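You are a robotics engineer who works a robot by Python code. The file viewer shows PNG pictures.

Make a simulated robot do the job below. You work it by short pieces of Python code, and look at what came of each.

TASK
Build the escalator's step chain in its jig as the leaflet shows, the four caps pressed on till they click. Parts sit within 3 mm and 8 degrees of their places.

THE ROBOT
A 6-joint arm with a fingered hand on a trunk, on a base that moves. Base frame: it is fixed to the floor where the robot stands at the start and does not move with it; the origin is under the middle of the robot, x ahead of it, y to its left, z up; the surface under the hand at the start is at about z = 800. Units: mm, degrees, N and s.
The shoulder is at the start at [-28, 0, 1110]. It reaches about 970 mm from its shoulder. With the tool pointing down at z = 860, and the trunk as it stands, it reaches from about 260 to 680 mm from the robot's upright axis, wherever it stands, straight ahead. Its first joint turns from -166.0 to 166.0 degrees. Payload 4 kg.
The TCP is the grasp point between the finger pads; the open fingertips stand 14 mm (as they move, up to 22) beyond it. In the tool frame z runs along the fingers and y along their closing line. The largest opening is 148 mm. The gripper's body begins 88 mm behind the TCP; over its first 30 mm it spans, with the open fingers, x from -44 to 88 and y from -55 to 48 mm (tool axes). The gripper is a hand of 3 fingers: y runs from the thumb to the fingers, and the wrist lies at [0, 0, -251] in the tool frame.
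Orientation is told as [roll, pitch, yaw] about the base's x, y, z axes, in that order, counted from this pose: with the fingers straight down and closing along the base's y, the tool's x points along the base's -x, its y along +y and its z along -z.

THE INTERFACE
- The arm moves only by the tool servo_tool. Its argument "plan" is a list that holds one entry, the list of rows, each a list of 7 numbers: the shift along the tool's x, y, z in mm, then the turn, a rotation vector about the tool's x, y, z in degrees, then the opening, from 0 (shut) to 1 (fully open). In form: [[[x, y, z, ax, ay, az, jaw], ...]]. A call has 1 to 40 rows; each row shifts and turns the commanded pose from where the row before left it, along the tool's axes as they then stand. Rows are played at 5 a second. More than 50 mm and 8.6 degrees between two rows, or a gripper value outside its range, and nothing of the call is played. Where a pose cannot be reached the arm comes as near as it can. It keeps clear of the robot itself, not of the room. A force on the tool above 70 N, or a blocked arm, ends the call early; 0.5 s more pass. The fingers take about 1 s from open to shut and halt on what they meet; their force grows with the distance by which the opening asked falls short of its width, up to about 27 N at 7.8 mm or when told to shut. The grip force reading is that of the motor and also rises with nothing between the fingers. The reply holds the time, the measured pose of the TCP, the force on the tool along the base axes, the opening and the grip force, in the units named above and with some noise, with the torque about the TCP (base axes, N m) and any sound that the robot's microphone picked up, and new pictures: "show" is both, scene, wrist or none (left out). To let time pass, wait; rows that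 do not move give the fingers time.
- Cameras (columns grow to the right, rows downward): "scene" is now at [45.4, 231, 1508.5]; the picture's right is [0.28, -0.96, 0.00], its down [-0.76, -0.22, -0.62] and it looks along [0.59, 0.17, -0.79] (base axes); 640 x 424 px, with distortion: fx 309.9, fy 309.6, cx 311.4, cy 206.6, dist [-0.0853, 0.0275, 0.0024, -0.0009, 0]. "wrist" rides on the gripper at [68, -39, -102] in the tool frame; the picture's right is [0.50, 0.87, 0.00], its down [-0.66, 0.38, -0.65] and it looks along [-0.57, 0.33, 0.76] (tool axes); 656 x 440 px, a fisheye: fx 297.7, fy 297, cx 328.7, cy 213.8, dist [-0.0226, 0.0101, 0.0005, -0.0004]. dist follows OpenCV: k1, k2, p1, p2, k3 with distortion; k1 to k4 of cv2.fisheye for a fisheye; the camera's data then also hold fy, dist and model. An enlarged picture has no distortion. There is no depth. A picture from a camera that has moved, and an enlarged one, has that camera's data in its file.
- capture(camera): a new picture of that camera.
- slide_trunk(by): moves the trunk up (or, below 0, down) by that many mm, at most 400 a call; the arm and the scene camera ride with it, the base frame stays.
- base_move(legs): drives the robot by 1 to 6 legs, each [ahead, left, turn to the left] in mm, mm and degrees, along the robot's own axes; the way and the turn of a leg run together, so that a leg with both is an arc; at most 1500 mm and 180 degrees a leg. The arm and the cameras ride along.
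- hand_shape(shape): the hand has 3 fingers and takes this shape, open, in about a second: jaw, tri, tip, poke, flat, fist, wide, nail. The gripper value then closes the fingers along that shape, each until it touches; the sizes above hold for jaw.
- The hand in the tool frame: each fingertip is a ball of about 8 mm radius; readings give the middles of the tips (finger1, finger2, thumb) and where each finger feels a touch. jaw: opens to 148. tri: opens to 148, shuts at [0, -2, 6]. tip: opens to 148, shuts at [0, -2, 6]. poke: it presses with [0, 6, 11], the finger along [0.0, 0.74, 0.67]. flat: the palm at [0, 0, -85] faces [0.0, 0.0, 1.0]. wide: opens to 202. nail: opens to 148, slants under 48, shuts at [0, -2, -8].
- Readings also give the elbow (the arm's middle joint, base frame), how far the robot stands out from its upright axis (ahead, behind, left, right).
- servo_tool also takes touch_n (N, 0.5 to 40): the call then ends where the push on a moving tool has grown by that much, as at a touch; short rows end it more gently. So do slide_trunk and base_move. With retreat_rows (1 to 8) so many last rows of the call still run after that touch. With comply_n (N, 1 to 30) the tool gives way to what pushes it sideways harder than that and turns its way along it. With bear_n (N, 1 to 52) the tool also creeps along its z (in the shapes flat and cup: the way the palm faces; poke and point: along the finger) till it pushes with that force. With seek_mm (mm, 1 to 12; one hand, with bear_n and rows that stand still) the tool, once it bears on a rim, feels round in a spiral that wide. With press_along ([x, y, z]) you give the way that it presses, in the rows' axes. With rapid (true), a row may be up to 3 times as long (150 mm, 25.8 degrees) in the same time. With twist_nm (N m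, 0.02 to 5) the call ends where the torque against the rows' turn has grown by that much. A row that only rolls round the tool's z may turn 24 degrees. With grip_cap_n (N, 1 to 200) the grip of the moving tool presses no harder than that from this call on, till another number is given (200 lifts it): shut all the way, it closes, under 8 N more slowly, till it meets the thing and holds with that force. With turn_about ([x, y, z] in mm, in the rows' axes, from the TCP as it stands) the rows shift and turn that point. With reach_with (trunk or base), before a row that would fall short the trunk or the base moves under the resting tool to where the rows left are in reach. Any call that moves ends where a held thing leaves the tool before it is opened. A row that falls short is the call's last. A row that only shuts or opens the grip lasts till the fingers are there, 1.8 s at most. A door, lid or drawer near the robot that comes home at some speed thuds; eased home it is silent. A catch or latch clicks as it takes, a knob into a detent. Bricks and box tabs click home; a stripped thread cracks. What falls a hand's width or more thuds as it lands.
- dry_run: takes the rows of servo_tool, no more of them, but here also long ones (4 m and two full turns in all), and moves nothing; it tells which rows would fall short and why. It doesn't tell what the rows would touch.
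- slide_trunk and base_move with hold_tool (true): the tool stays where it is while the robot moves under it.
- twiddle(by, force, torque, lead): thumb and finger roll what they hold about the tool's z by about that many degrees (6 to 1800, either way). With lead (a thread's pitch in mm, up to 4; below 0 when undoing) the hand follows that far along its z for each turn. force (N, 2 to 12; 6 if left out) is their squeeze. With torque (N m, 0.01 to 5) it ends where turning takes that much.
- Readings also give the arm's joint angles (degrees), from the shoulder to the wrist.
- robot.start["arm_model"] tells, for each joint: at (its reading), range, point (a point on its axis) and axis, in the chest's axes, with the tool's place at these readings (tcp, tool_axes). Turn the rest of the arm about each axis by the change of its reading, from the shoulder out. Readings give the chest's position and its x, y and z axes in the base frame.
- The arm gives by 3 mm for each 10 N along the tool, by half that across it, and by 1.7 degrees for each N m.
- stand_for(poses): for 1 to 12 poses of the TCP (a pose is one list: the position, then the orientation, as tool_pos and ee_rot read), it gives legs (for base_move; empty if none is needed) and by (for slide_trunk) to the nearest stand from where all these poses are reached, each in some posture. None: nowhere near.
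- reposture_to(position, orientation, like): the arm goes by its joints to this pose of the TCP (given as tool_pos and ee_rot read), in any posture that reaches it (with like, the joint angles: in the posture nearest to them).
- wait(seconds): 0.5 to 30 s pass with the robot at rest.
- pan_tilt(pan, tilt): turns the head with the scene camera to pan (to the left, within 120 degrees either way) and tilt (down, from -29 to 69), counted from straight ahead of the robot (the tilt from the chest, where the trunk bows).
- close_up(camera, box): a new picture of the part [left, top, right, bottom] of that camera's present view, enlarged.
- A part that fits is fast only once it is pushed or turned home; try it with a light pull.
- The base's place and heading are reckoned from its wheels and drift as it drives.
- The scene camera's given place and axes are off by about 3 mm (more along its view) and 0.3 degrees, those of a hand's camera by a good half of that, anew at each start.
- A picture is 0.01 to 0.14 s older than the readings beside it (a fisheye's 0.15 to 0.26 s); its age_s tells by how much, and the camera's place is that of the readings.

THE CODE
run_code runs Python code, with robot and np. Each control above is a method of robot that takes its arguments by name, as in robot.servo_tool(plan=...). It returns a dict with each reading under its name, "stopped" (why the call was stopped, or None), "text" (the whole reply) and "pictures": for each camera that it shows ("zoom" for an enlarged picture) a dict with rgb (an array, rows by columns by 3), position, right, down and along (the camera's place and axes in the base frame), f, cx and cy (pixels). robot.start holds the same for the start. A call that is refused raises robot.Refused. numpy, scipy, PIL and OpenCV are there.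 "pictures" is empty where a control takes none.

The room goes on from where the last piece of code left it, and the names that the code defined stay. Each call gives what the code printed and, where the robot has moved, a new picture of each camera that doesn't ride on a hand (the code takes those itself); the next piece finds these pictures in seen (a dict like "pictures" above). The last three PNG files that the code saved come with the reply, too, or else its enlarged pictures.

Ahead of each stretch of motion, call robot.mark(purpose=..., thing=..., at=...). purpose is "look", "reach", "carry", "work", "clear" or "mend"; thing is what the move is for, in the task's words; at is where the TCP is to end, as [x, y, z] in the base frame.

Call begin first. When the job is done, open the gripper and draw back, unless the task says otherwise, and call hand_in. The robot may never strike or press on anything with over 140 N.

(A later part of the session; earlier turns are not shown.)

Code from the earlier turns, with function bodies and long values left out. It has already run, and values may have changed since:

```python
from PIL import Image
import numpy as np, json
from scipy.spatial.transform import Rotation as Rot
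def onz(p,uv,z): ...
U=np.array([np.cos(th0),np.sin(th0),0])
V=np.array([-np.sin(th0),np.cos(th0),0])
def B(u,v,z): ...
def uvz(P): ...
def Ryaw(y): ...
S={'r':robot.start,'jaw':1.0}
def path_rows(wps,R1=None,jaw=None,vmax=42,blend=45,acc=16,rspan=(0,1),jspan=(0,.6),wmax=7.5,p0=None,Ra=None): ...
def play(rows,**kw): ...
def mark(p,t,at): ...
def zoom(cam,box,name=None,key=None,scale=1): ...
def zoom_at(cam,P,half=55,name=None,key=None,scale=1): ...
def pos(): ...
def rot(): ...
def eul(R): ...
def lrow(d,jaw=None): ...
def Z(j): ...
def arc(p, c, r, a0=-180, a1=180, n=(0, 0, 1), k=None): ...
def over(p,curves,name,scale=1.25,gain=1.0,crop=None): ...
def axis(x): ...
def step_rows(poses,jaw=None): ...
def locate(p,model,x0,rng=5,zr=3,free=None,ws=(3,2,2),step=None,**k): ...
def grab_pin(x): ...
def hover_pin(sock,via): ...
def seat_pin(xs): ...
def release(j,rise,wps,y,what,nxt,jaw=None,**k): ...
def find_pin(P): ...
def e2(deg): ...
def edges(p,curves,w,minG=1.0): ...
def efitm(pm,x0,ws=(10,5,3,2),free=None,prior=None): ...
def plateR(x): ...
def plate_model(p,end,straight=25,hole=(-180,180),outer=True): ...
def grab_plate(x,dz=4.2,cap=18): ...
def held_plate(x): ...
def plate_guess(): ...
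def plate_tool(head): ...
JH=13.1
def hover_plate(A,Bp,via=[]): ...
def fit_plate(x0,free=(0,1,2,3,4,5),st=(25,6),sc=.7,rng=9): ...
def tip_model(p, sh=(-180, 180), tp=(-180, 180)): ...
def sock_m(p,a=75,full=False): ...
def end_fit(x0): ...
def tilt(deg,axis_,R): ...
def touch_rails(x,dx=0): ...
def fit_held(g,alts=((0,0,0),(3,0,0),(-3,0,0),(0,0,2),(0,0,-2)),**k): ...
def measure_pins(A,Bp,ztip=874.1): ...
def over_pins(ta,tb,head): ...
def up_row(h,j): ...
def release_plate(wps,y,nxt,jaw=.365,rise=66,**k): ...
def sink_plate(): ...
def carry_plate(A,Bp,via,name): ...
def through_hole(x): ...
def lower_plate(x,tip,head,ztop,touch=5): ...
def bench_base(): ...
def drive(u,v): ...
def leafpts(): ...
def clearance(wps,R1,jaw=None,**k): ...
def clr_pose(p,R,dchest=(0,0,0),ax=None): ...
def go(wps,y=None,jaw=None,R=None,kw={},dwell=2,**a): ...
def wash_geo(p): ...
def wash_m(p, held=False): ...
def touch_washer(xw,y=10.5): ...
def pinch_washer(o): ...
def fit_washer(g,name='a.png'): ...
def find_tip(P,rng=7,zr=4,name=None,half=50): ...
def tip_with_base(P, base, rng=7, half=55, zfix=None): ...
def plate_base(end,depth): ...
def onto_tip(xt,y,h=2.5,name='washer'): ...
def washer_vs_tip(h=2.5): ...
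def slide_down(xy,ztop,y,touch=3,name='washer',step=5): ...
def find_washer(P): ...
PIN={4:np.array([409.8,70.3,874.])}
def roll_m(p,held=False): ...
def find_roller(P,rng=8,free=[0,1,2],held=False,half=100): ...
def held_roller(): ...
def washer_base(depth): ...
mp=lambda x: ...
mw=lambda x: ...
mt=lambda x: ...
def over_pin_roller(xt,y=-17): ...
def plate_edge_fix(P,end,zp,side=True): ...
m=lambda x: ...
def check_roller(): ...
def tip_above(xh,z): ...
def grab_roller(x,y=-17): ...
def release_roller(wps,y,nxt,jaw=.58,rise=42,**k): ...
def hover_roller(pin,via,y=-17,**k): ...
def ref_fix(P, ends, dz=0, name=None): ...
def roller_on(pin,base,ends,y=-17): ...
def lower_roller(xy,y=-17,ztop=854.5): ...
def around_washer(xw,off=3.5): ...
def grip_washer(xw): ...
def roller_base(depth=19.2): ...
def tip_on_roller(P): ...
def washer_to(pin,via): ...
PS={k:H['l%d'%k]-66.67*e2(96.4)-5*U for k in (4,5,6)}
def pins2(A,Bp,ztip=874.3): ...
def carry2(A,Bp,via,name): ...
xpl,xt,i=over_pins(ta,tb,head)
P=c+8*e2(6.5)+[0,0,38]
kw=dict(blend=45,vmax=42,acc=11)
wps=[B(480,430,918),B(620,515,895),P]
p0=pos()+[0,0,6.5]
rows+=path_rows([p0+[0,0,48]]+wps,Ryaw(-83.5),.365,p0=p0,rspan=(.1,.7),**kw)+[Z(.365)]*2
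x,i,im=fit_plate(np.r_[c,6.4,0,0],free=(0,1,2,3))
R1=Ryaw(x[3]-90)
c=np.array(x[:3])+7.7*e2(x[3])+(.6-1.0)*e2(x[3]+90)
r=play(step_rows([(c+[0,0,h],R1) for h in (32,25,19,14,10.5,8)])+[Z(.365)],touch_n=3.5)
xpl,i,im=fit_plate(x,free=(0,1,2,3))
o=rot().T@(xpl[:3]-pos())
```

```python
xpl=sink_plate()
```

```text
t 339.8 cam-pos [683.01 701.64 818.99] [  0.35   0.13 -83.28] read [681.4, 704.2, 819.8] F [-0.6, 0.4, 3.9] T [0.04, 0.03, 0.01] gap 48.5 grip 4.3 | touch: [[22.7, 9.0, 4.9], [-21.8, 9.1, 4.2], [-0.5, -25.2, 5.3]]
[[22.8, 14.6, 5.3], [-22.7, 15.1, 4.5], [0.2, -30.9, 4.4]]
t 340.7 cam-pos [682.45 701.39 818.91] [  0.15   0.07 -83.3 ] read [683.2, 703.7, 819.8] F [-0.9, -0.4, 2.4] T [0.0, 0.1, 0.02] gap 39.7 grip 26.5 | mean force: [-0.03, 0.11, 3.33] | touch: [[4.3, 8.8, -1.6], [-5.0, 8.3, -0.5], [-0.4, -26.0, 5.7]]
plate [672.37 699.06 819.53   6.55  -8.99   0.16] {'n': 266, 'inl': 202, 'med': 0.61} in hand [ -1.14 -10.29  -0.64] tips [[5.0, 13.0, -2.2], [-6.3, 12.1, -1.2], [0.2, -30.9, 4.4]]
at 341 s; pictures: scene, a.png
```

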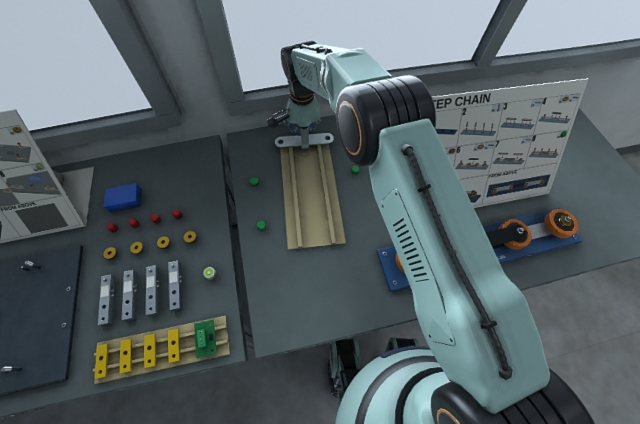

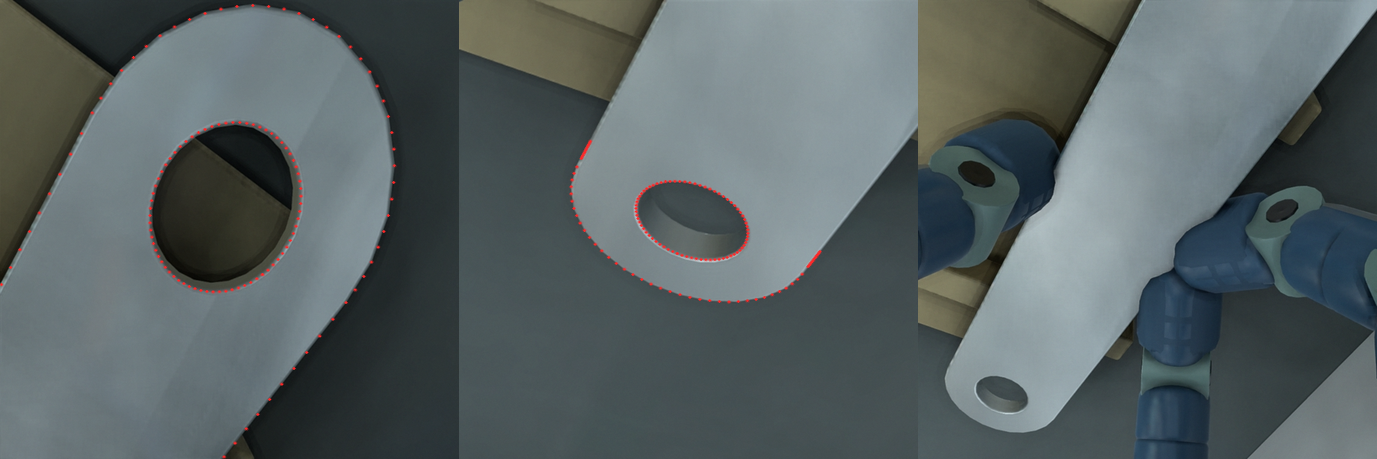

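```python
xpl=carry2(PIN[3],PIN[4],[B(560,510,895),B(472,420,912),B(462,120,912)],'grey plate')
ta,tb,head=pins2(PIN[3],PIN[4]);print(PIN[3],PIN[4])
```

```text
rows 33 min forearm, wrist, fingers, camera [145.06  83.66  70.82 158.19] elbow 50.0 131.0
t 344.5 cam-pos [385.22 554.16 905.76] [ -6.78  -0.04 -78.76] read [386.5, 556.6, 905.6] F [-0.6, -0.2, -0.2] T [-0.02, 0.0, 0.04] gap 3.3 grip 0.1 | stopped in row 17: the held thing left the tool; the commanded pose is now the measured one
Traceback (most recent call last):
  File "code151", line 1, in <module>
    xpl=carry2(PIN[3],PIN[4],[B(560,510,895),B(472,420,912),B(462,120,912)],'grey plate')
  File "code145", line 4, in carry2
    mark('carry',name,tgt);r=go([pos()+[0,0,45]]+via+[tgt],R=R1,**kw);assert r['stopped'] is None,r['stopped']
                                                                             ^^^^^^^^^^^^^^^^^^^^
AssertionError: stopped in row 17: the held thing left the tool; the commanded pose is now the measured one
at 345 s; pictures: scene
```

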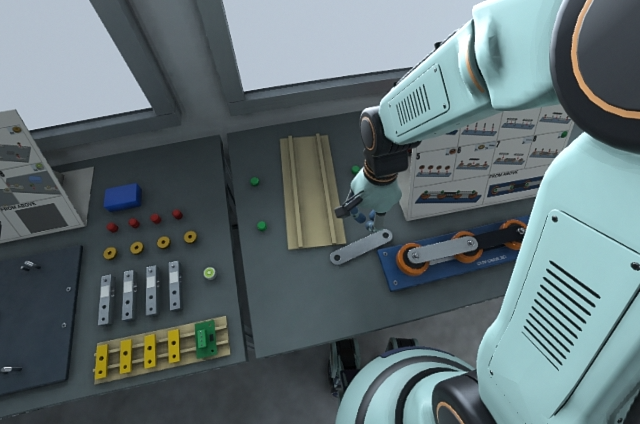

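```python
print(S['r']['text'])
zs=zoom('scene',[305,205,425,285],'a.png');w=robot.capture(camera='wrist')['pictures']['wrist'];Image.fromarray(w['rgb']).save('b.png')
```

```text
time: 344.5
tool_pos: [386.5, 556.6, 905.6]
ee_rot: [-7.0, -0.1, -78.8]
force: [-0.6, -0.2, -0.2]
wrist_torque: [-0.02, 0.0, 0.04]
finger_gap: 3.3
grasp_force: 0.1
shape: jaw
fingertips: [[12.1, 6.7, 6.1], [-11.7, 6.3, 5.1], [-0.1, -8.8, 5.9]]
joint angles: [-14.4, 15.5, 0.0, 127.1, -2.8, 36.1, 6.0]
elbow: [223.0, 502.9, 1439.1]
joints allow a turn about the tool's z of: [160.0, -180.0]
trunk travel left (down, up): [-261.0, 56.0]
robot x, y, heading: [72.4, 463.7, 0.5]
stands out: [404.0, 286.0, 336.0, 260.0]
chest position: [11.4, 466.6, 1115.8]
chest axes: [[0.9893, 0.0082, -0.1459], [-0.0084, 1.0, -0.001], [0.1459, 0.0022, 0.9893]]
head pan, tilt: [0.0, 61.9]
stopped in row 17: the held thing left the tool; the commanded pose is now the measured one
at 345 s; pictures: a.png, b.png
```

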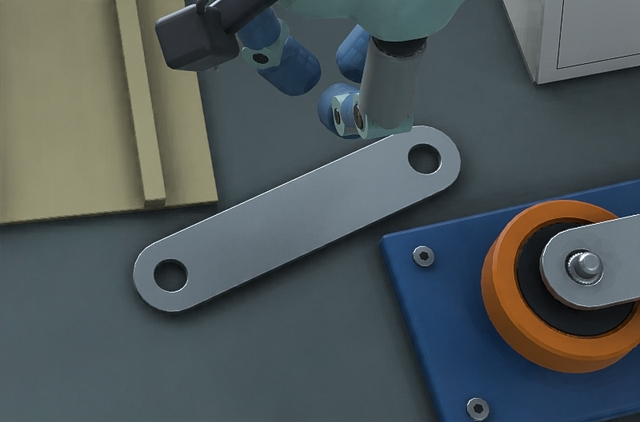

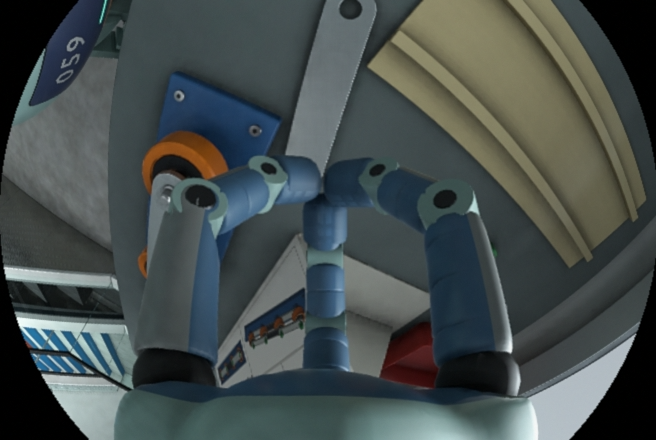

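```python
import linecache
ks=sorted([k for k in linecache.cache if k.startswith('code')],key=lambda s:int(s[4:]))
print(len(ks))
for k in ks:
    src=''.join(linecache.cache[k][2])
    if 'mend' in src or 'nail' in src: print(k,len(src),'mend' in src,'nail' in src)
```

```text
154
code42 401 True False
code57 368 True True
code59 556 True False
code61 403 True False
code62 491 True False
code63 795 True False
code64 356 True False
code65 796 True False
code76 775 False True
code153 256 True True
at 345 s; pictures: none, as the robot has not moved
```

```python
hl,hr=onz(zs,(171,275),803.5),onz(zs,(424,158),803.5);d=hl-hr;print('scene',uvz(hl),uvz(hr),np.linalg.norm(d),np.degrees(np.arctan2(d[1],d[0]))-90)
for nm,u,zz in [('base corner',(217,201),802),('rail front L',(145,203),811.3),('rail front R',(165,200),811.3),('jig corner',(381,237),810),('leaflet',(537,84),798.5),('pin1',(589,262),874)]:
    print(nm,uvz(onz(zs,u,zz)))
hw=onz(w,(349,7),803.5);print('wrist hole',uvz(hw),'base corner',uvz(onz(w,(368,66),802)),'rail',uvz(onz(w,[(391,41),(399,32)],811.3)),'jig',uvz(onz(w,(281,115),810)))
zl=zoom_at('wrist',hw-40*e2(118),90);x0=np.r_[hw-66.67*e2(118),28,0,0]
def mm(p):
    def m(x):
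        R=plateR(x);c=np.array(x[:3])+R[:,1]*66.67
        return [arc(p,c,7.8,n=R[:,2])]+[c+sd*16.85*R[:,0]-R[:,1]*np.linspace(0,70,24)[:,None] for sd in (1,-1)]
    return m
xd,i=locate(zl,mm(zl),x0,4,0,free=[0,1,3],ws=(10,5,2));print(xd,i,uvz(xd[:3]));over(zl,mm(zl)(xd),'a.png',1,1.4)
print('slot1',uvz(PS[4]-3*57.6*e2(6.4)))
```

```text
scene [470.12 525.45 803.5 ] [499.24 396.27 803.5 ] 132.41330069183536 25.806490554607578
base corner [500.2  495.52 802.  ]
rail front L [503.08 529.47 811.3 ]
rail front R [502.51 520.27 811.3 ]
jig corner [464.75 429.94 810.  ]
leaflet [525.61 329.15 798.5 ]
pin1 [416.77 370.51 874.  ]
wrist hole [464.11 528.34 803.5 ] base corner [495.96 497.89 802.  ] rail [[498.84 521.95 811.3 ]
 [499.94 530.13 811.3 ]] jig [459.42 437.16 810.  ]
[362.66 559.35 803.5   25.54   0.     0.  ] {'n': 120, 'inl': 85, 'med': 0.37} [480.  462.6 803.5]
slot1 [528.67 561.73 816.5 ]
at 345 s; pictures: a.png
```

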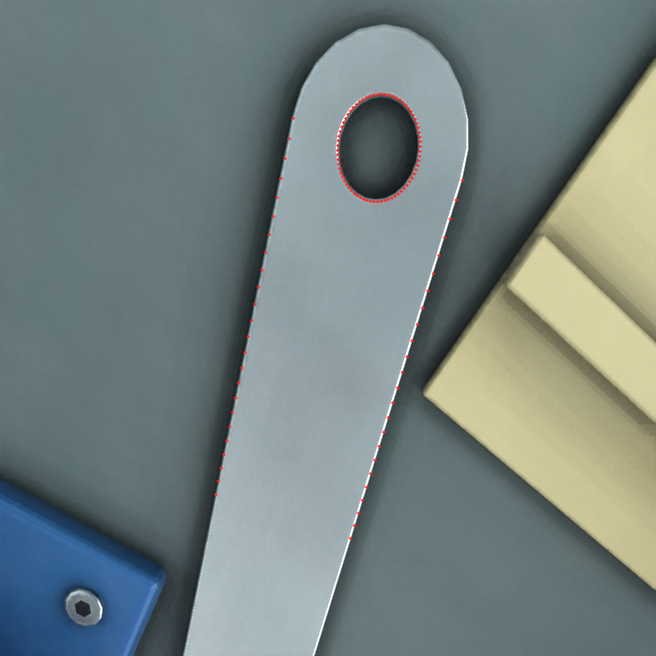

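```python
hole=xd[:3]+plateR(xd)[:,1]*66.67;ax=e2(xd[3]+90);print(uvz(hole))
Rt=Rot.from_rotvec(np.radians(12)*np.cross([0,0,1],ax)).as_matrix()@Ryaw(xd[3]-60);f1=np.array([27.45,15.85,6])
T0=hole+[0,0,4.3]-Rt@f1;print(uvz(T0),[uvz(T0+Rt@np.array(f)) for f in (f1,[-27.45,15.85,6],[0,-31.7,6])])
mark('mend','grey plate',T0)
kw=dict(vmax=22,acc=9,blend=20,rspan=(0,.85),jspan=(0,.6));wps=[T0+[0,0,45],T0+[0,0,20]]
o=clearance(wps,Rt,.32,**kw);assert o[:,:4].min()>15
r=go(wps,R=Rt,jaw=.32,**kw);print(r['fingertips'])
zl=zoom_at('wrist',hole,70);m=lambda x:[arc(zl,np.array(x[:3]),7.8)];xh,i=locate(zl,m,hole,4,0);print(xh,i,xh-hole);over(zl,m(xh),'a.png',1,1.4)
Image.fromarray(S['w']['rgb']).save('b.png')
```

```text
[465.63 527.7  803.5 ]
[472.04 498.65 820.26] [array([465.63, 527.7 , 807.8 ]), array([502.46, 488.21, 817.69]), array([448.84, 476.37, 817.69])]
rows 10 min forearm, wrist, fingers, camera [165.65 113.28  74.97 226.58] elbow 128.0 138.0
t 347.1 cam-pos [348.52 593.84 840.66] [ -5.93 -10.39 -33.83] read [347.4, 595.7, 841.0] F [0.0, 0.5, -0.4] T [-0.01, 0.01, -0.03] gap 46.4 grip 0.0 | mean force: [-0.64, -0.39, -0.04]
[[26.9, 16.2, 5.9], [-28.0, 16.3, 5.9], [0.4, -32.4, 5.6]]
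[334.9 617.  803.5] {'n': 72, 'inl': 28, 'med': 0.17} [ 0.99 -2.51  0.  ]
at 347 s; pictures: scene, a.png, b.png
```

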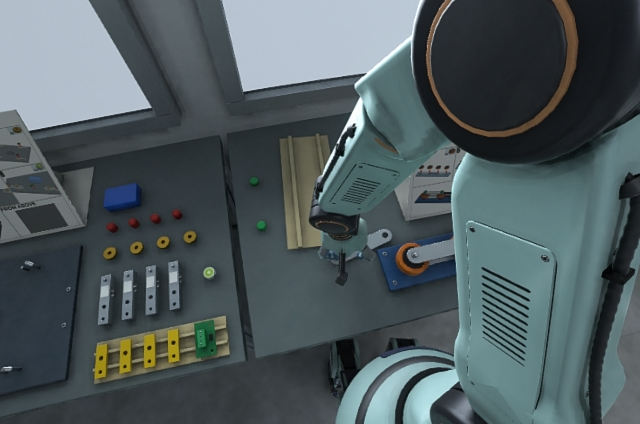

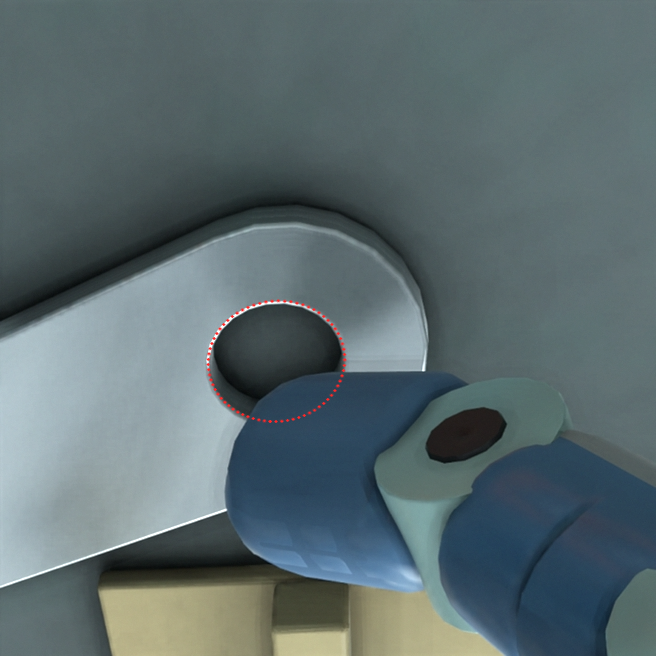

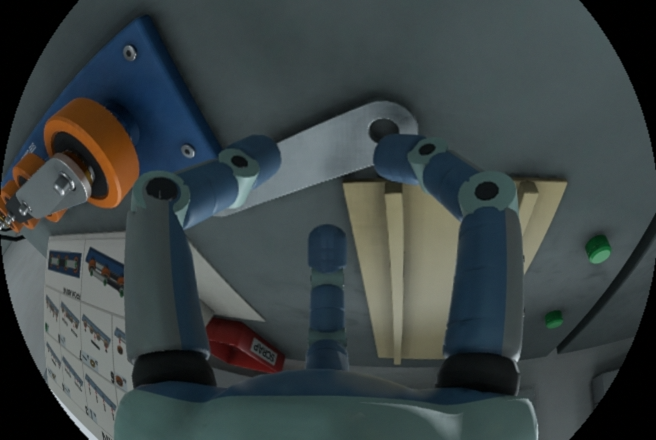

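```python
hole=np.array(xh[:3]);T0=hole+[0,0,4.3]-Rt@f1
mark('mend','grey plate',T0)
r=play(step_rows([(T0+[0,0,h],Rt) for h in (15,10,6,3.5,1.5,0,-1.5,-3)]),touch_n=3);print(r['fingertips'],'over goal',pos()-T0)
assert abs(pos()[2]-T0[2])<3.5
D=-19*U+5*V;mark('mend','grey plate',pos()+D)
r=play([lrow(D*f+[0,0,dz]) for f,dz in ((.1,-.5),(.22,0),(.3,0),(.26,0),(.12,0))]+[Z(.32)]);print(r['fingertips'])
Image.fromarray(S['w']['rgb']).save('b.png')
```

```text
t 349.4 cam-pos [347.81 590.72 821.54] [ -5.84 -10.34 -33.91] read [345.7, 591.4, 820.3] F [0.1, 0.6, 3.5] T [0.05, 0.01, 0.0] gap 46.3 grip 0.0 | touch: [[27.3, 13.5, 15.0], -, -] | stopped in row 8: the force on the tool changed by as much as was asked; the commanded pose now lies on the row's line, as far along as the tool got
[[26.9, 16.2, 5.9], [-28.0, 16.3, 5.9], [0.4, -32.4, 5.6]] over goal [0.09 0.56 1.28]
t 350.7 cam-pos [329.74 589.3  821.2 ] [ -5.82 -10.37 -33.99] read [326.8, 590.5, 820.8] F [2.5, 1.0, 3.3] T [0.07, 0.03, -0.02] gap 46.1 grip 0.0 | touch: [[31.1, 14.1, 11.0], -, -]
[[25.7, 15.2, 6.0], [-28.0, 16.3, 5.9], [0.4, -32.4, 5.6]]
at 351 s; pictures: scene, b.png
```

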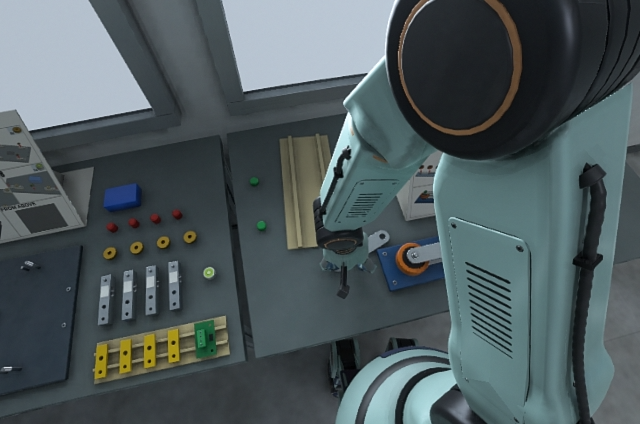

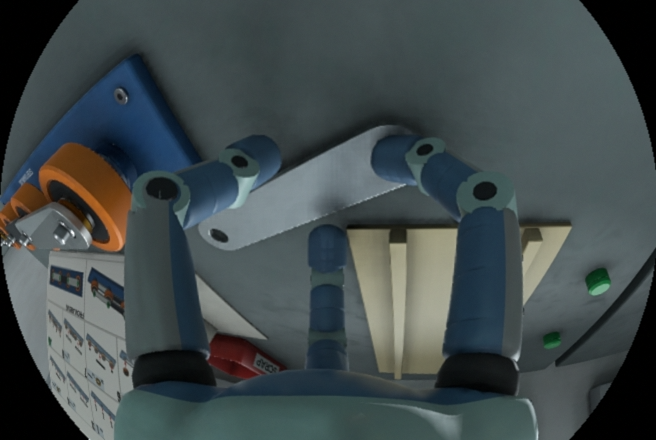

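```python
w=S['w'];hr=onz(w,(219,236),803.5);hl=pos()+rot()@[25.7,15.2,6];hl[2]=803.5;hl=hl+2*U
d=hl-hr;hd=np.degrees(np.arctan2(d[1],d[0]))-90;print(uvz(hl),uvz(hr),np.linalg.norm(d),hd)
ax=e2(hd+90);cE=hl-4*ax;mark('mend','grey plate',cE+[0,0,9])
r=go([pos()+[0,0,13],cE+[0,0,28]],y=hd-60,vmax=12,acc=7,blend=10,rspan=(.25,1));print(r['fingertips'])
xd=np.r_[hl-66.67*ax,hd,0,0];zl=zoom_at('wrist',hl-20*ax,90)
def mm(p):
    def m(x):
        R=plateR(x);c=np.array(x[:3])+R[:,1]*66.67
        return [arc(p,c,7.8,n=R[:,2]),c+16.85*R[:,0]-R[:,1]*np.linspace(0,70,24)[:,None],c+16.85*(R[:,0]*np.cos(np.linspace(0,1.2,14))[:,None]+R[:,1]*np.sin(np.linspace(0,1.2,14))[:,None])]
    return m
xd,i=locate(zl,mm(zl),xd,4,0,free=[0,1,3],ws=(10,5,2));hole=xd[:3]+plateR(xd)[:,1]*66.67;print(xd,i,uvz(hole),uvz(xd[:3]-plateR(xd)[:,1]*66.67));over(zl,mm(zl)(xd),'a.png',1,1.4)
Image.fromarray(S['w']['rgb']).save('b.png')
```

```text
[451.06 526.63 803.5 ] [492.26 401.75 803.5 ] 131.50328558634183 31.358393522662396
t 352.0 cam-pos [320.63 614.25 827.81] [ -0.55   0.02 -28.63] read [318.6, 614.9, 830.0] F [0.1, -0.9, -0.1] T [0.06, -0.02, 0.01] gap 45.6 grip 0.0 | mean force: [-0.2, 0.21, -0.15]
[[28.5, 14.6, 7.1], [-28.0, 16.3, 5.9], [0.4, -32.4, 5.6]]
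[350.19 563.54 803.5   32.98   0.     0.  ] {'n': 110, 'inl': 72, 'med': 0.31} [446.13 532.2  803.5 ] [491.47 406.8  803.5 ]
at 352 s; pictures: scene, a.png, b.png
```

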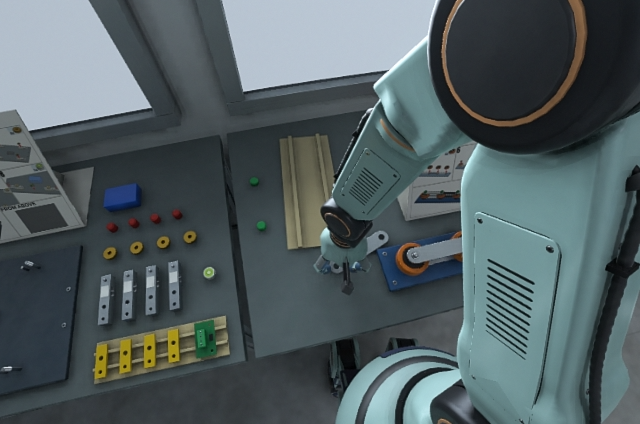

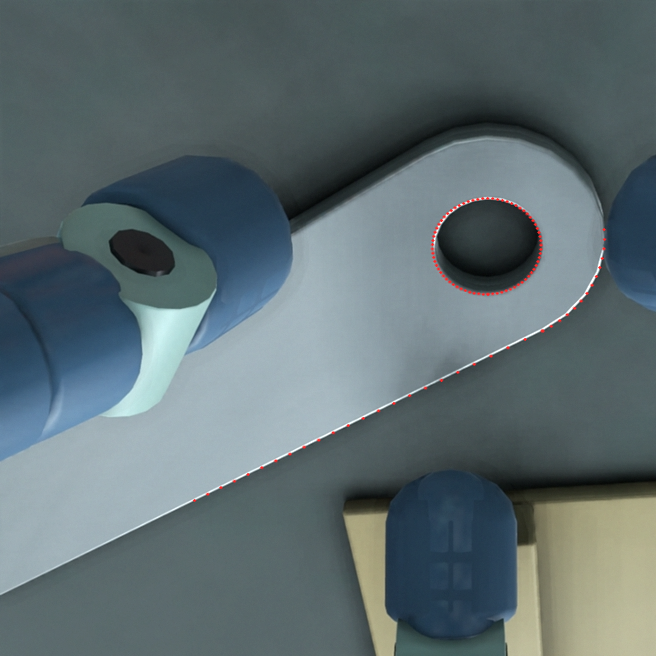

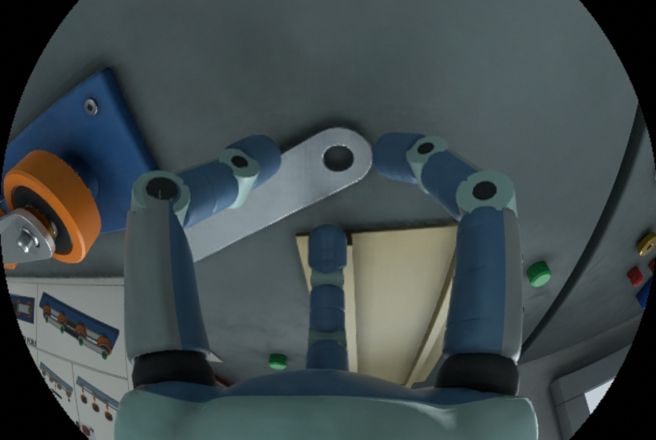

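```python
ax=e2(xd[3]+90);cE=hole-4*ax;R1=Ryaw(xd[3]-60);print(cE-pos());mark('mend','grey plate',cE+[0,0,9])
r=play(step_rows([(cE+[0,0,h],R1) for h in (22,18,14,11,9,7,5.5)]),touch_n=4);print(r['fingertips'],pos()-cE)
zl=zoom_at('wrist',hole,70);m=lambda x:[arc(zl,np.array(x[:3]),7.8)];xh,i=locate(zl,m,hole,4,0);o=rot().T@(xh-pos());print(xh,i,o)
assert pos()[2]-cE[2]<11.5 and np.hypot(o[0]-3.46,o[1]-2)<3
r=play([[0,0,1.2,0,0,0,.28],[0,0,.8,0,0,0,.22],[0,0,.6,0,0,0,.15],Z(0)],grip_cap_n=12);print(r['fingertips'])
x,_=end_fit(xd)
```

```text
[ -4.56   1.86 -24.31]
t 353.8 cam-pos [315.26 614.98 814.89] [  0.32   0.11 -26.91] read [313.9, 616.6, 815.7] F [-0.5, -0.7, 2.3] T [0.04, 0.0, -0.03] gap 46.1 grip 0.1 | touch: [[28.9, 13.2, 14.7], -, -] | stopped in row 6: the force on the tool changed by as much as was asked; the commanded pose now lies on the row's line, as far along as the tool got
[[26.9, 15.8, 5.6], [-28.0, 16.3, 5.9], [0.4, -32.4, 5.6]] [-0.81 -1.13 11.39]
[314.48 617.75 803.5 ] {'n': 72, 'inl': 50, 'med': 0.4} [ 1.92  2.05 11.4 ]
t 355.0 cam-pos [317.29 615.18 814.24] [  0.37  -0.07 -27.02] read [314.0, 616.8, 815.4] F [1.7, 2.3, 8.9] T [-0.01, 0.03, -0.02] gap 38.8 grip 12.4 | touch: [[15.8, 9.1, 11.0], [-18.5, 7.4, 12.0], [-3.8, -22.0, 11.2]]
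[[16.7, 10.8, 2.8], [-18.8, 13.1, 4.1], [0.3, -22.1, 3.8]]
[352.93 560.8  801.78  32.96   0.     0.  ] {'n': 114, 'inl': 101, 'med': 0.27} hole [316.66 616.73 801.78] in tool [ 1.29  1.02 12.47]
at 355 s; pictures: scene, a.png
```

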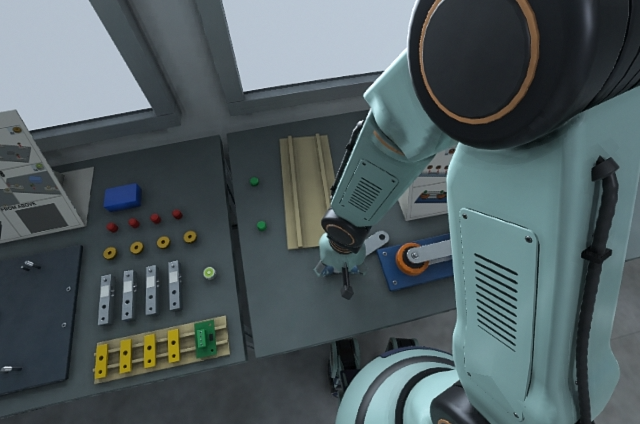

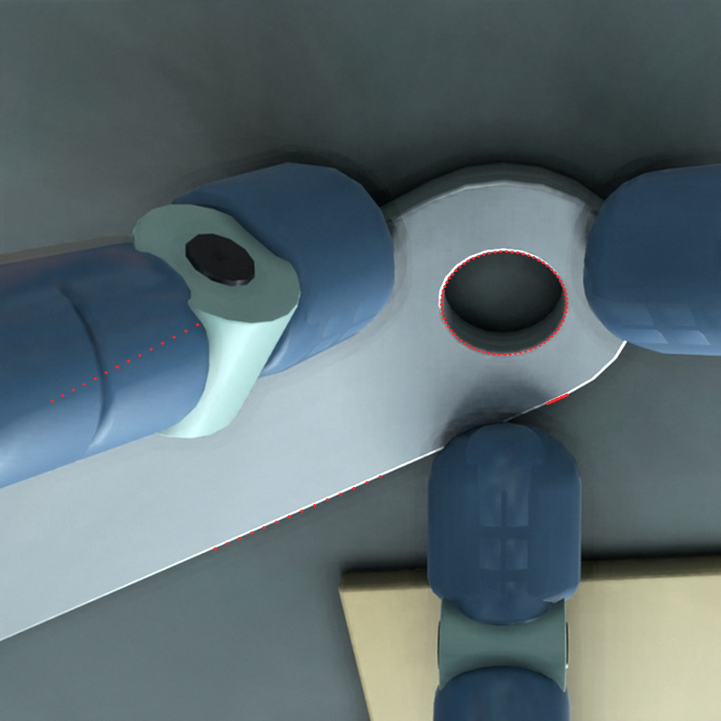

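```python
Rb=rot();pb0=pos();hd=x[3];sa=e2(hd);ax=e2(hd+90);hr=x[:3]-66.67*ax
mark('mend','grey plate',pb0+[0,0,12])
r=play(step_rows([(pb0+[0,0,h],tilt(max(h-2,0)/150*57.3,sa,Rb)) for h in (2.5,5.5,8.5,11,12)])+[Z(0)]);print(r['fingertips'])
x0=np.r_[pos()+rot()@[1.3,1,12.4]-66.67*ax-[0,0,4.3],hd,0,3.7];x,_=end_fit(x0)
```

```text
t 356.4 cam-pos [317.07 614.47 823.47] [  2.17   3.05 -26.98] read [313.6, 617.0, 826.1] F [0.1, -0.2, -0.6] T [-0.01, -0.01, -0.02] gap 35.4 grip 12.0 | touch: [-, [-17.4, 8.1, 11.4], [-4.4, -24.6, 12.8]]
[[10.1, 6.0, -0.1], [-17.1, 13.3, 3.0], [-0.1, -23.0, 4.9]]
[351.28 557.95 806.09  32.73   0.     3.7 ] {'n': 114, 'inl': 70, 'med': 0.36} hole [315.3  613.91 810.4 ] in tool [ 0.62 -1.79 13.07]
at 356 s; pictures: scene, a.png
```

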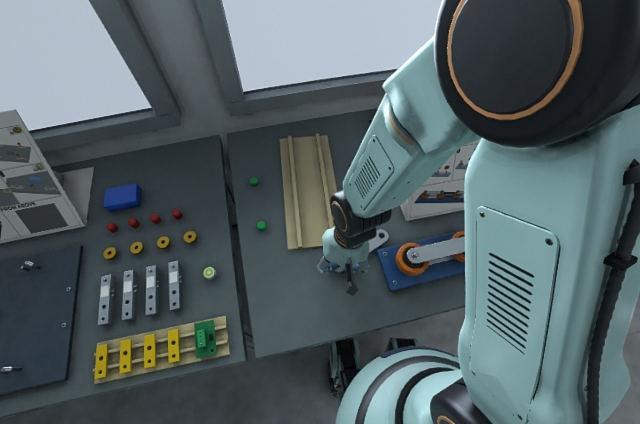

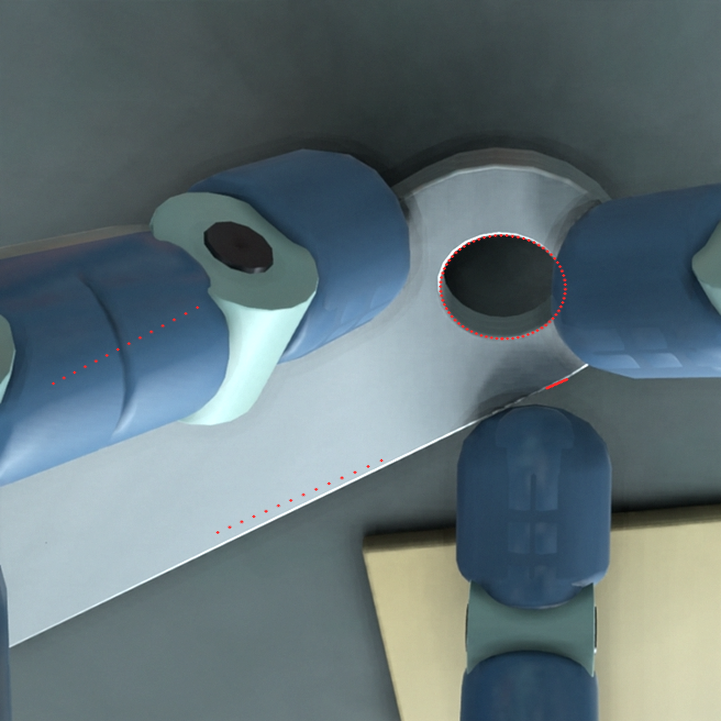

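```python
from scipy.interpolate import splprep,splev
h0=uvz(pos()+rot()@[.62,-1.79,13.07]);print(h0)
ctrl=np.array([h0[:2],(472,538),(512,541),(546,550),(563,578),(560,607),(553,624)]);tck,_=splprep(ctrl.T,s=0,k=3)
pp=np.array(splev(np.linspace(0,1,400),tck)).T;sl=np.r_[0,np.cumsum(np.linalg.norm(np.diff(pp,axis=0),axis=1))]
hb=33-JH;tip=pp[0]-148*np.array([-np.sin(np.radians(hb)),np.cos(np.radians(hb))]);piv=None;HD=[];LZ=[]
for p,s_ in zip(pp,sl):
    lz=np.interp(s_,[0,12,30,55,sl[-1]-55,sl[-1]],[8.5,16,22,24,24,15.5])
    if piv is None:
        a=(p-tip)/np.linalg.norm(p-tip);tip=p-148*a;d=(519-tip[1])/a[1]
        if tip[0]+d*a[0]>500 and d*lz/150<13: piv=tip+d*a;print('rail takes over',p,piv)
    else: a=(p-piv)/np.linalg.norm(p-piv)
    HD.append(np.degrees(np.arctan2(-a[0],a[1]))+JH);LZ.append(lz)
HD=np.array(HD);LZ=np.array(LZ);print(sl[-1],'centre',pp[-1]-66.67*a,'heading',HD[-1])
for k in range(0,400,33): print(pp[k],HD[k].round(1),LZ[k].round(1))
print('rack line at that u',[uvz(PS[4]-t*e2(6.4)) for t in (150,160,172.8)])
```

```text
[446.25 526.47 810.39]
rail takes over [563.02 578.09] [540.65 519.  ]
185.6818219591362 centre [545.21 557.79] heading 6.391022629839189
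[446.25 526.47] 33.0 8.5
[459.83 534.33] 27.1 17.2
[474.09 538.4 ] 21.3 22.0
[488.93 540.06] 15.6 23.2
[504.26 540.66] 9.6 24.0
[519.95 541.62] 3.6 24.0
[535.14 544.64] -1.8 24.0
[548.28 551.78] -5.9 24.0
[557.96 563.81] -7.8 24.0
[563.1  578.56] -7.6 22.8
[563.15 593.81] -3.6 20.4
[559.41 608.73] 1.3 18.1
[553.58 622.78] 6.0 15.7
rack line at that u [array([551.31, 559.07, 816.5 ]), array([541.38, 560.24, 816.5 ]), array([528.67, 561.73, 816.5 ])]
at 356 s; pictures: none, as the robot has not moved
```

```python
ho=np.array([.62,-1.79,13.07]);poses=[]
ss=np.cumsum([4,9,13,15,16,16,16,16,16,16,15,13,10,7,4.]);ss*=sl[-1]/ss[-1]
for s_ in ss:
    u_,v_,hd_,lz=[np.interp(s_,sl,a) for a in (pp[:,0],pp[:,1],HD,LZ)];f=np.clip((s_-(sl[-1]-55))/55,0,1)
    tl=(1-f)*lz/150*57.3*.9+f*1.5;Rn=tilt(tl,e2(hd_),Ryaw(hd_-60))
    poses.append((B(u_,v_+2*f,802.3+lz)-Rn@ho,Rn))
rows=step_rows(poses);print(np.abs(np.array(rows)).max(0));mark('mend','grey plate',poses[-1][0])
r=play(rows+[Z(0)]);print(r['fingertips'])
Image.fromarray(S['w']['rgb']).save('b.png');zoom('scene',[255,170,375,250],'a.png');
```

```text
[15.32 15.47  5.22  1.44  1.76  6.12  0.  ]
t 359.8 cam-pos [397.23 733.72 832.51] [  0.79   1.53 -53.61] read [395.9, 735.5, 832.9] F [0.5, -0.1, -1.2] T [0.02, 0.01, -0.02] gap 34.4 grip 11.8 | touch: [-, [-14.3, 9.6, 12.5], [-5.2, -23.5, 13.1]]
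[[9.4, 5.4, -0.3], [-13.8, 13.7, 3.0], [-0.1, -23.0, 4.9]]
at 360 s; pictures: scene, b.png, a.png
```

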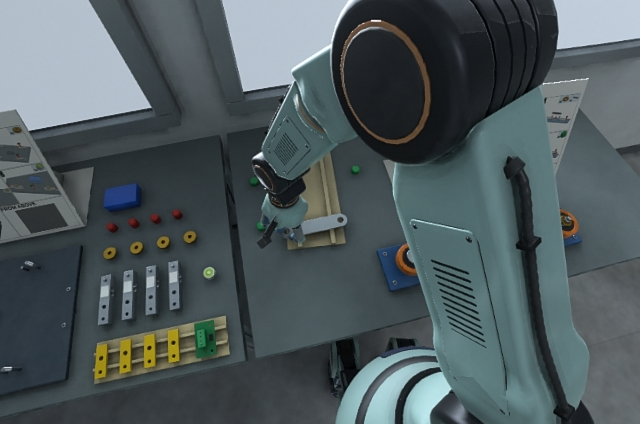

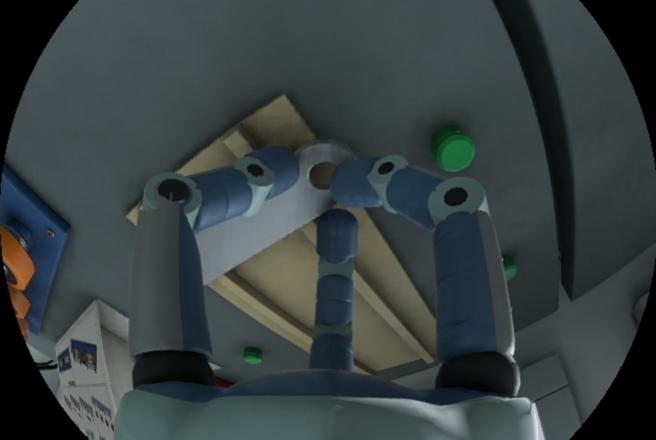

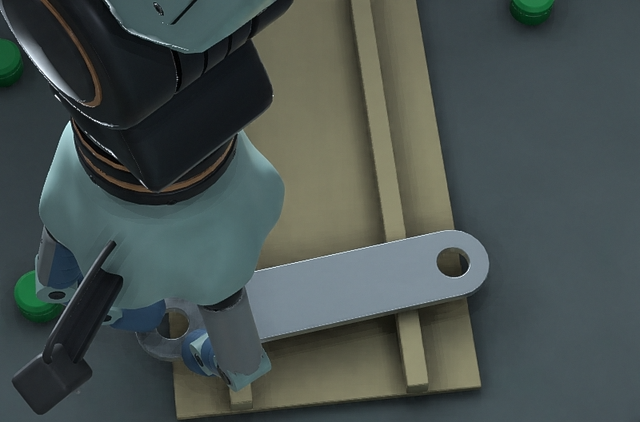

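```python
q=robot.close_up(camera='scene',box=[255,170,375,250])['pictures']['zoom'];hr=onz(q,(453,262),816)-5*U;hl=pos()+rot()@[0,-1.8,13];d=hl-hr;hd=np.degrees(np.arctan2(d[1],d[0]))-90;print(uvz(hl),uvz(hr),np.linalg.norm(d[:2]),hd)
c0=(hl+hr)/2;c0[2]=816.3;P=c0+8*e2(hd)+[0,0,36];mark('mend','grey plate',P)
S['jaw']=.34;p0=pos()-[0,0,2.5]
rows=[up_row(-2.5,0),Z(.34)]+path_rows([p0+[0,0,24],P],Ryaw(hd-90),.365,vmax=22,acc=10,blend=18,rspan=(.2,.95),p0=p0)+[Z(.365)]*2
r=play(rows)
x,i,im=fit_plate(np.r_[c0,hd,0,0],free=(0,1,2,3));print(x,i,uvz(x[:3]));Image.fromarray(im).save('a.png');xpl=x
print('offset along rack',(x[:3]-PS[4])@e2(96.4));Image.fromarray(S['w']['rgb']).save('b.png')
```

```text
[551.57 624.28 819.49] [552.55 494.21 816.  ] 130.06881515722097 13.531330630423739
t 362.5 cam-pos [418.74 671.88 852.02] [  0.08  -0.06 -76.39] read [418.0, 675.6, 853.2] F [-0.1, 0.5, 0.3] T [-0.03, 0.05, -0.03] gap 52.9 grip 0.1 | mean force: [-0.05, 0.26, -0.32]
[409.51 670.46 816.79  14.38   0.     0.  ] {'n': 266, 'inl': 204, 'med': 0.55} [550.82 560.2  816.79]
offset along rack 1.0646046526756232
at 363 s; pictures: scene, a.png, b.png
```

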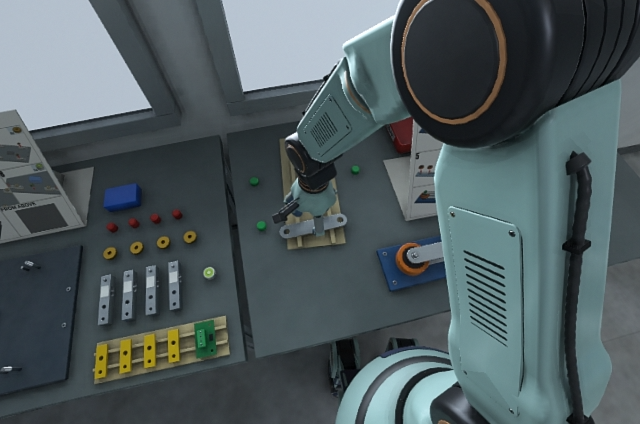

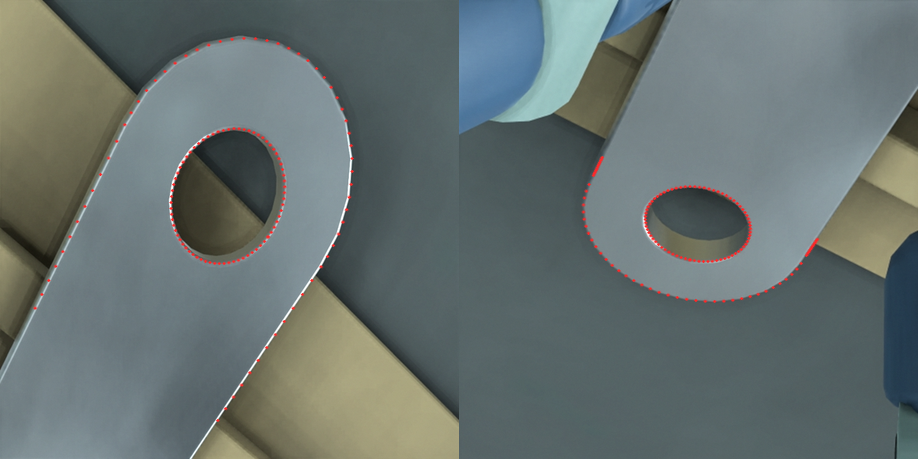

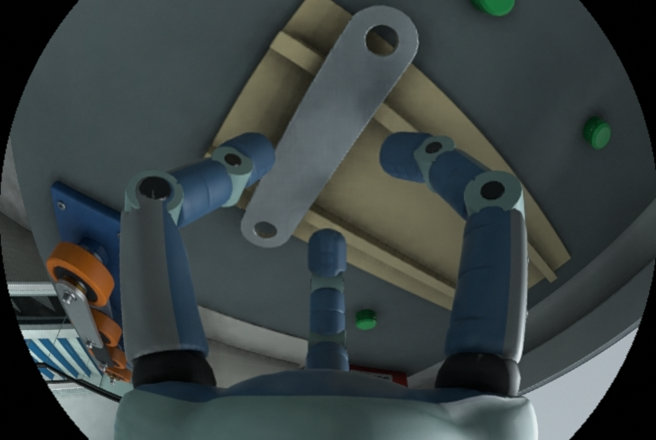

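```python
xpl,o=touch_rails(x,dx=-1.0)
top=816.5;D=pos()[2]-(top-1.2);print('sink',D)
js=[.34,.315,.29,.265,.24,.205,.17];fr=np.array([.14,.17,.17,.16,.14,.12,.10])
r=play([[0,0,float(D*f),0,0,0,j] for f,j in zip(fr,js)]+[Z(.17)],grip_cap_n=4.5);print(r['fingertips'])
x,i,im=fit_plate(np.r_[pos()+rot()@[-1.5,-8.7,.5],xpl[3],0,0]);print(x,i,rot().T@(x[:3]-pos()))
q=zoom_at('wrist',pos()+[0,0,-5],110);Image.fromarray(np.hstack([im,over(q,[],None,.7,1.5)])).save('a.png')
```

```text
t 364.5 cam-pos [418.69 669.87 826.08] [  0.2   -0.03 -75.55] read [417.4, 673.5, 826.8] F [0.9, -2.0, 1.7] T [0.05, -0.01, 0.0] gap 52.1 grip 0.1 | touch: [[31.7, 13.8, 14.2], -, -] | stopped in row 6: the force on the tool changed by as much as was asked; the commanded pose now lies on the row's line, as far along as the tool got
[[29.0, 17.5, 7.2], [-29.9, 18.6, 5.9], [-0.3, -35.5, 5.7]]
[410.55 670.64 816.28  14.41   0.     0.  ] {'n': 266, 'inl': 180, 'med': 0.53} [ 2.78 -7.73  9.77]
sink 10.77739207871332
t 366.3 cam-pos [417.73 671.22 817.36] [  0.26   0.1  -75.67] read [416.6, 675.0, 818.6] F [2.5, -1.0, 9.0] T [0.12, 0.03, -0.09] gap 46.2 grip 5.2 | touch: [[25.7, 15.9, 3.7], [-23.2, 9.4, 3.5], [0.5, -28.2, 7.3]]
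[[20.1, 14.8, 4.5], [-22.8, 15.0, 3.3], [1.3, -30.5, 5.7]]
[409.75 670.86 816.49  14.21   0.42   0.08] {'n': 266, 'inl': 185, 'med': 0.48} [ 1.63 -7.83  0.84]
at 366 s; pictures: scene, a.png
```

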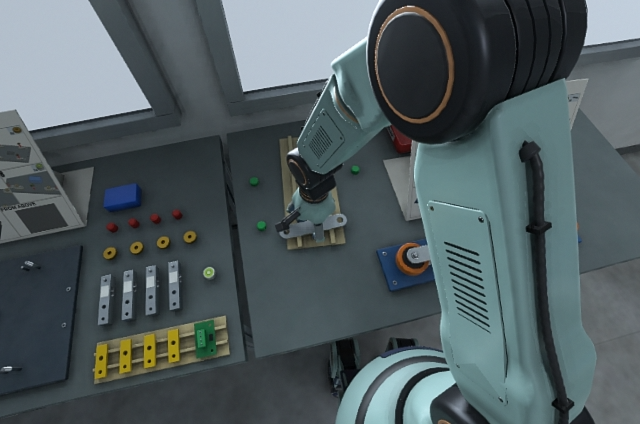

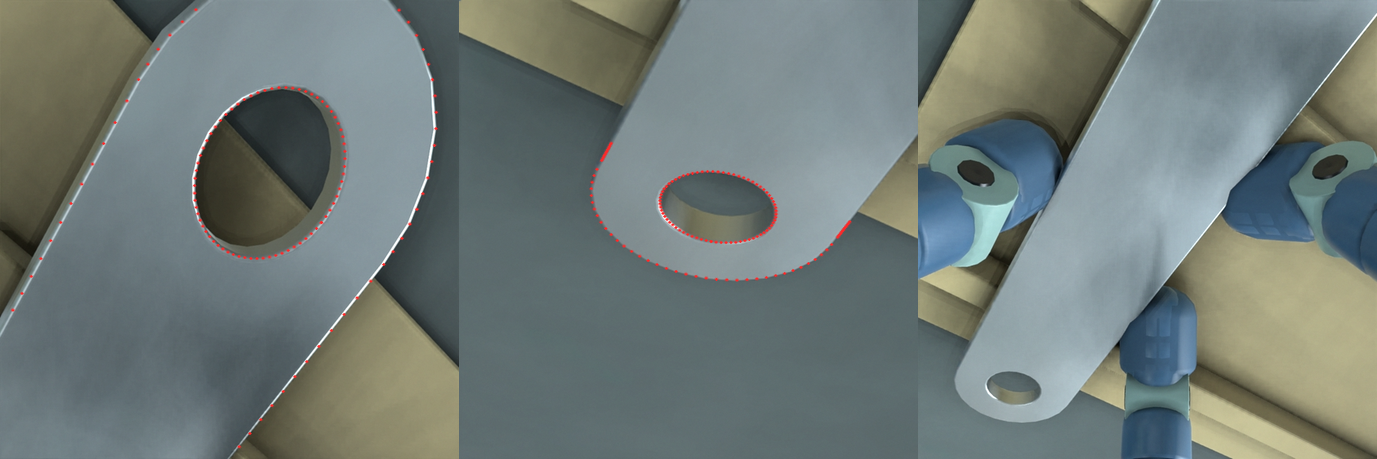

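```python
r=play([Z(0),Z(0),Z(0)],grip_cap_n=200)
xpl,i,im=fit_held(np.r_[pos()+rot()@[1.4,-10,-1.8],eul(rot())[2]+90,-7,0]);held_plate(xpl)
q=zoom_at('wrist',pos()+[0,0,-5],110);Image.fromarray(np.hstack([im,over(q,[],None,.7,1.5)])).save('a.png')
def edges(): 
    return [(S['ho']+S['hR'][:,0]*16.85*s).round(1) for s in (-1,1)]
print('top edges in tool',edges())
```

```text
t 367.6 cam-pos [417.57 671.61 815.28] [ -0.04   0.08 -75.61] read [415.2, 673.3, 815.6] F [0.6, -0.9, 2.2] T [0.01, 0.01, -0.01] gap 9.8 grip 22.0 | mean force: [0.63, -0.4, 3.06] | touch: [-, -, [1.7, -24.0, -25.9]]
plate [401.35 668.98 819.13  15.26  -6.51  -3.14] {'n': 266, 'inl': 39, 'med': 0.62} in hand [  1.49 -16.36  -3.84] tips [[4.3, 1.3, 1.7], [-5.1, 1.6, 1.4], [0.2, -8.9, 3.4]]
top edges in tool [array([  1.1, -33.1,  -1.9]), array([ 1.9,  0.4, -5.8])]
at 368 s; pictures: scene, a.png
```

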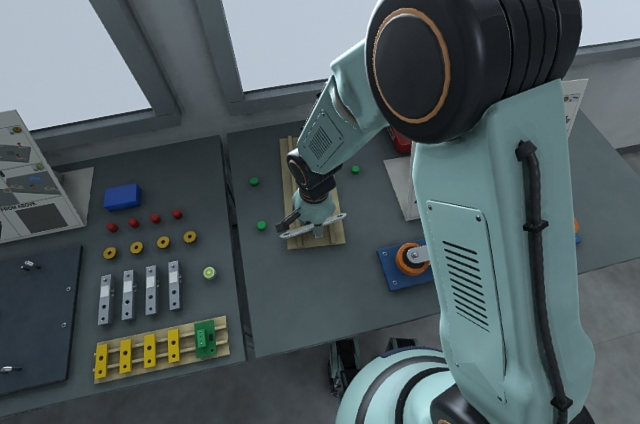

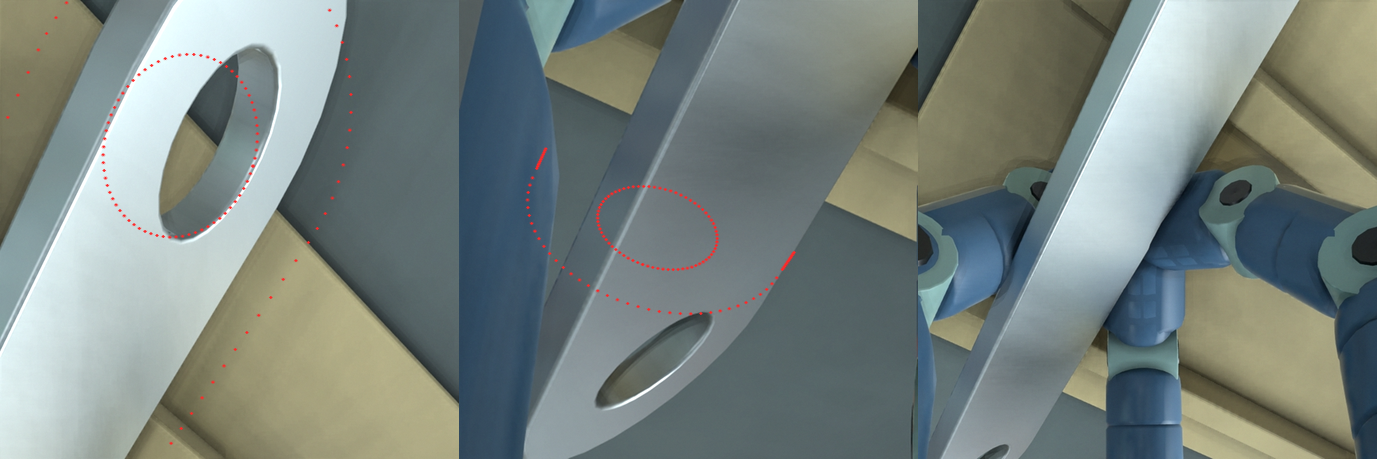

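```python
mark('mend','grey plate',pos()+[0,0,2])
rows=[[0,0,-.6 if k<3 else 0,0,0,0,j] for k,j in enumerate((.03,.06,.09,.12,.15,.18,.21,.24,.27))]+[Z(.27)]*2
r=play(rows);print(r['fingertips'])
Image.fromarray(S['w']['rgb']).save('b.png');zoom('scene',[270,195,360,255],'a.png');
```

```text
t 371.1 cam-pos [416.47 670.75 818.01] [ -0.08   0.03 -75.55] read [415.9, 674.4, 819.1] F [-0.5, -0.5, 1.3] T [-0.03, -0.02, 0.01] gap 37.0 grip 0.1 | mean force: [-0.23, -0.46, 2.09] | touch: [[17.9, 14.8, 14.6], [-20.3, 11.8, 14.8], [-0.8, -29.5, 14.7]]
[[21.3, 11.8, 5.1], [-21.3, 11.8, 5.1], [0.0, -27.2, 4.5]]
at 371 s; pictures: scene, b.png, a.png
```

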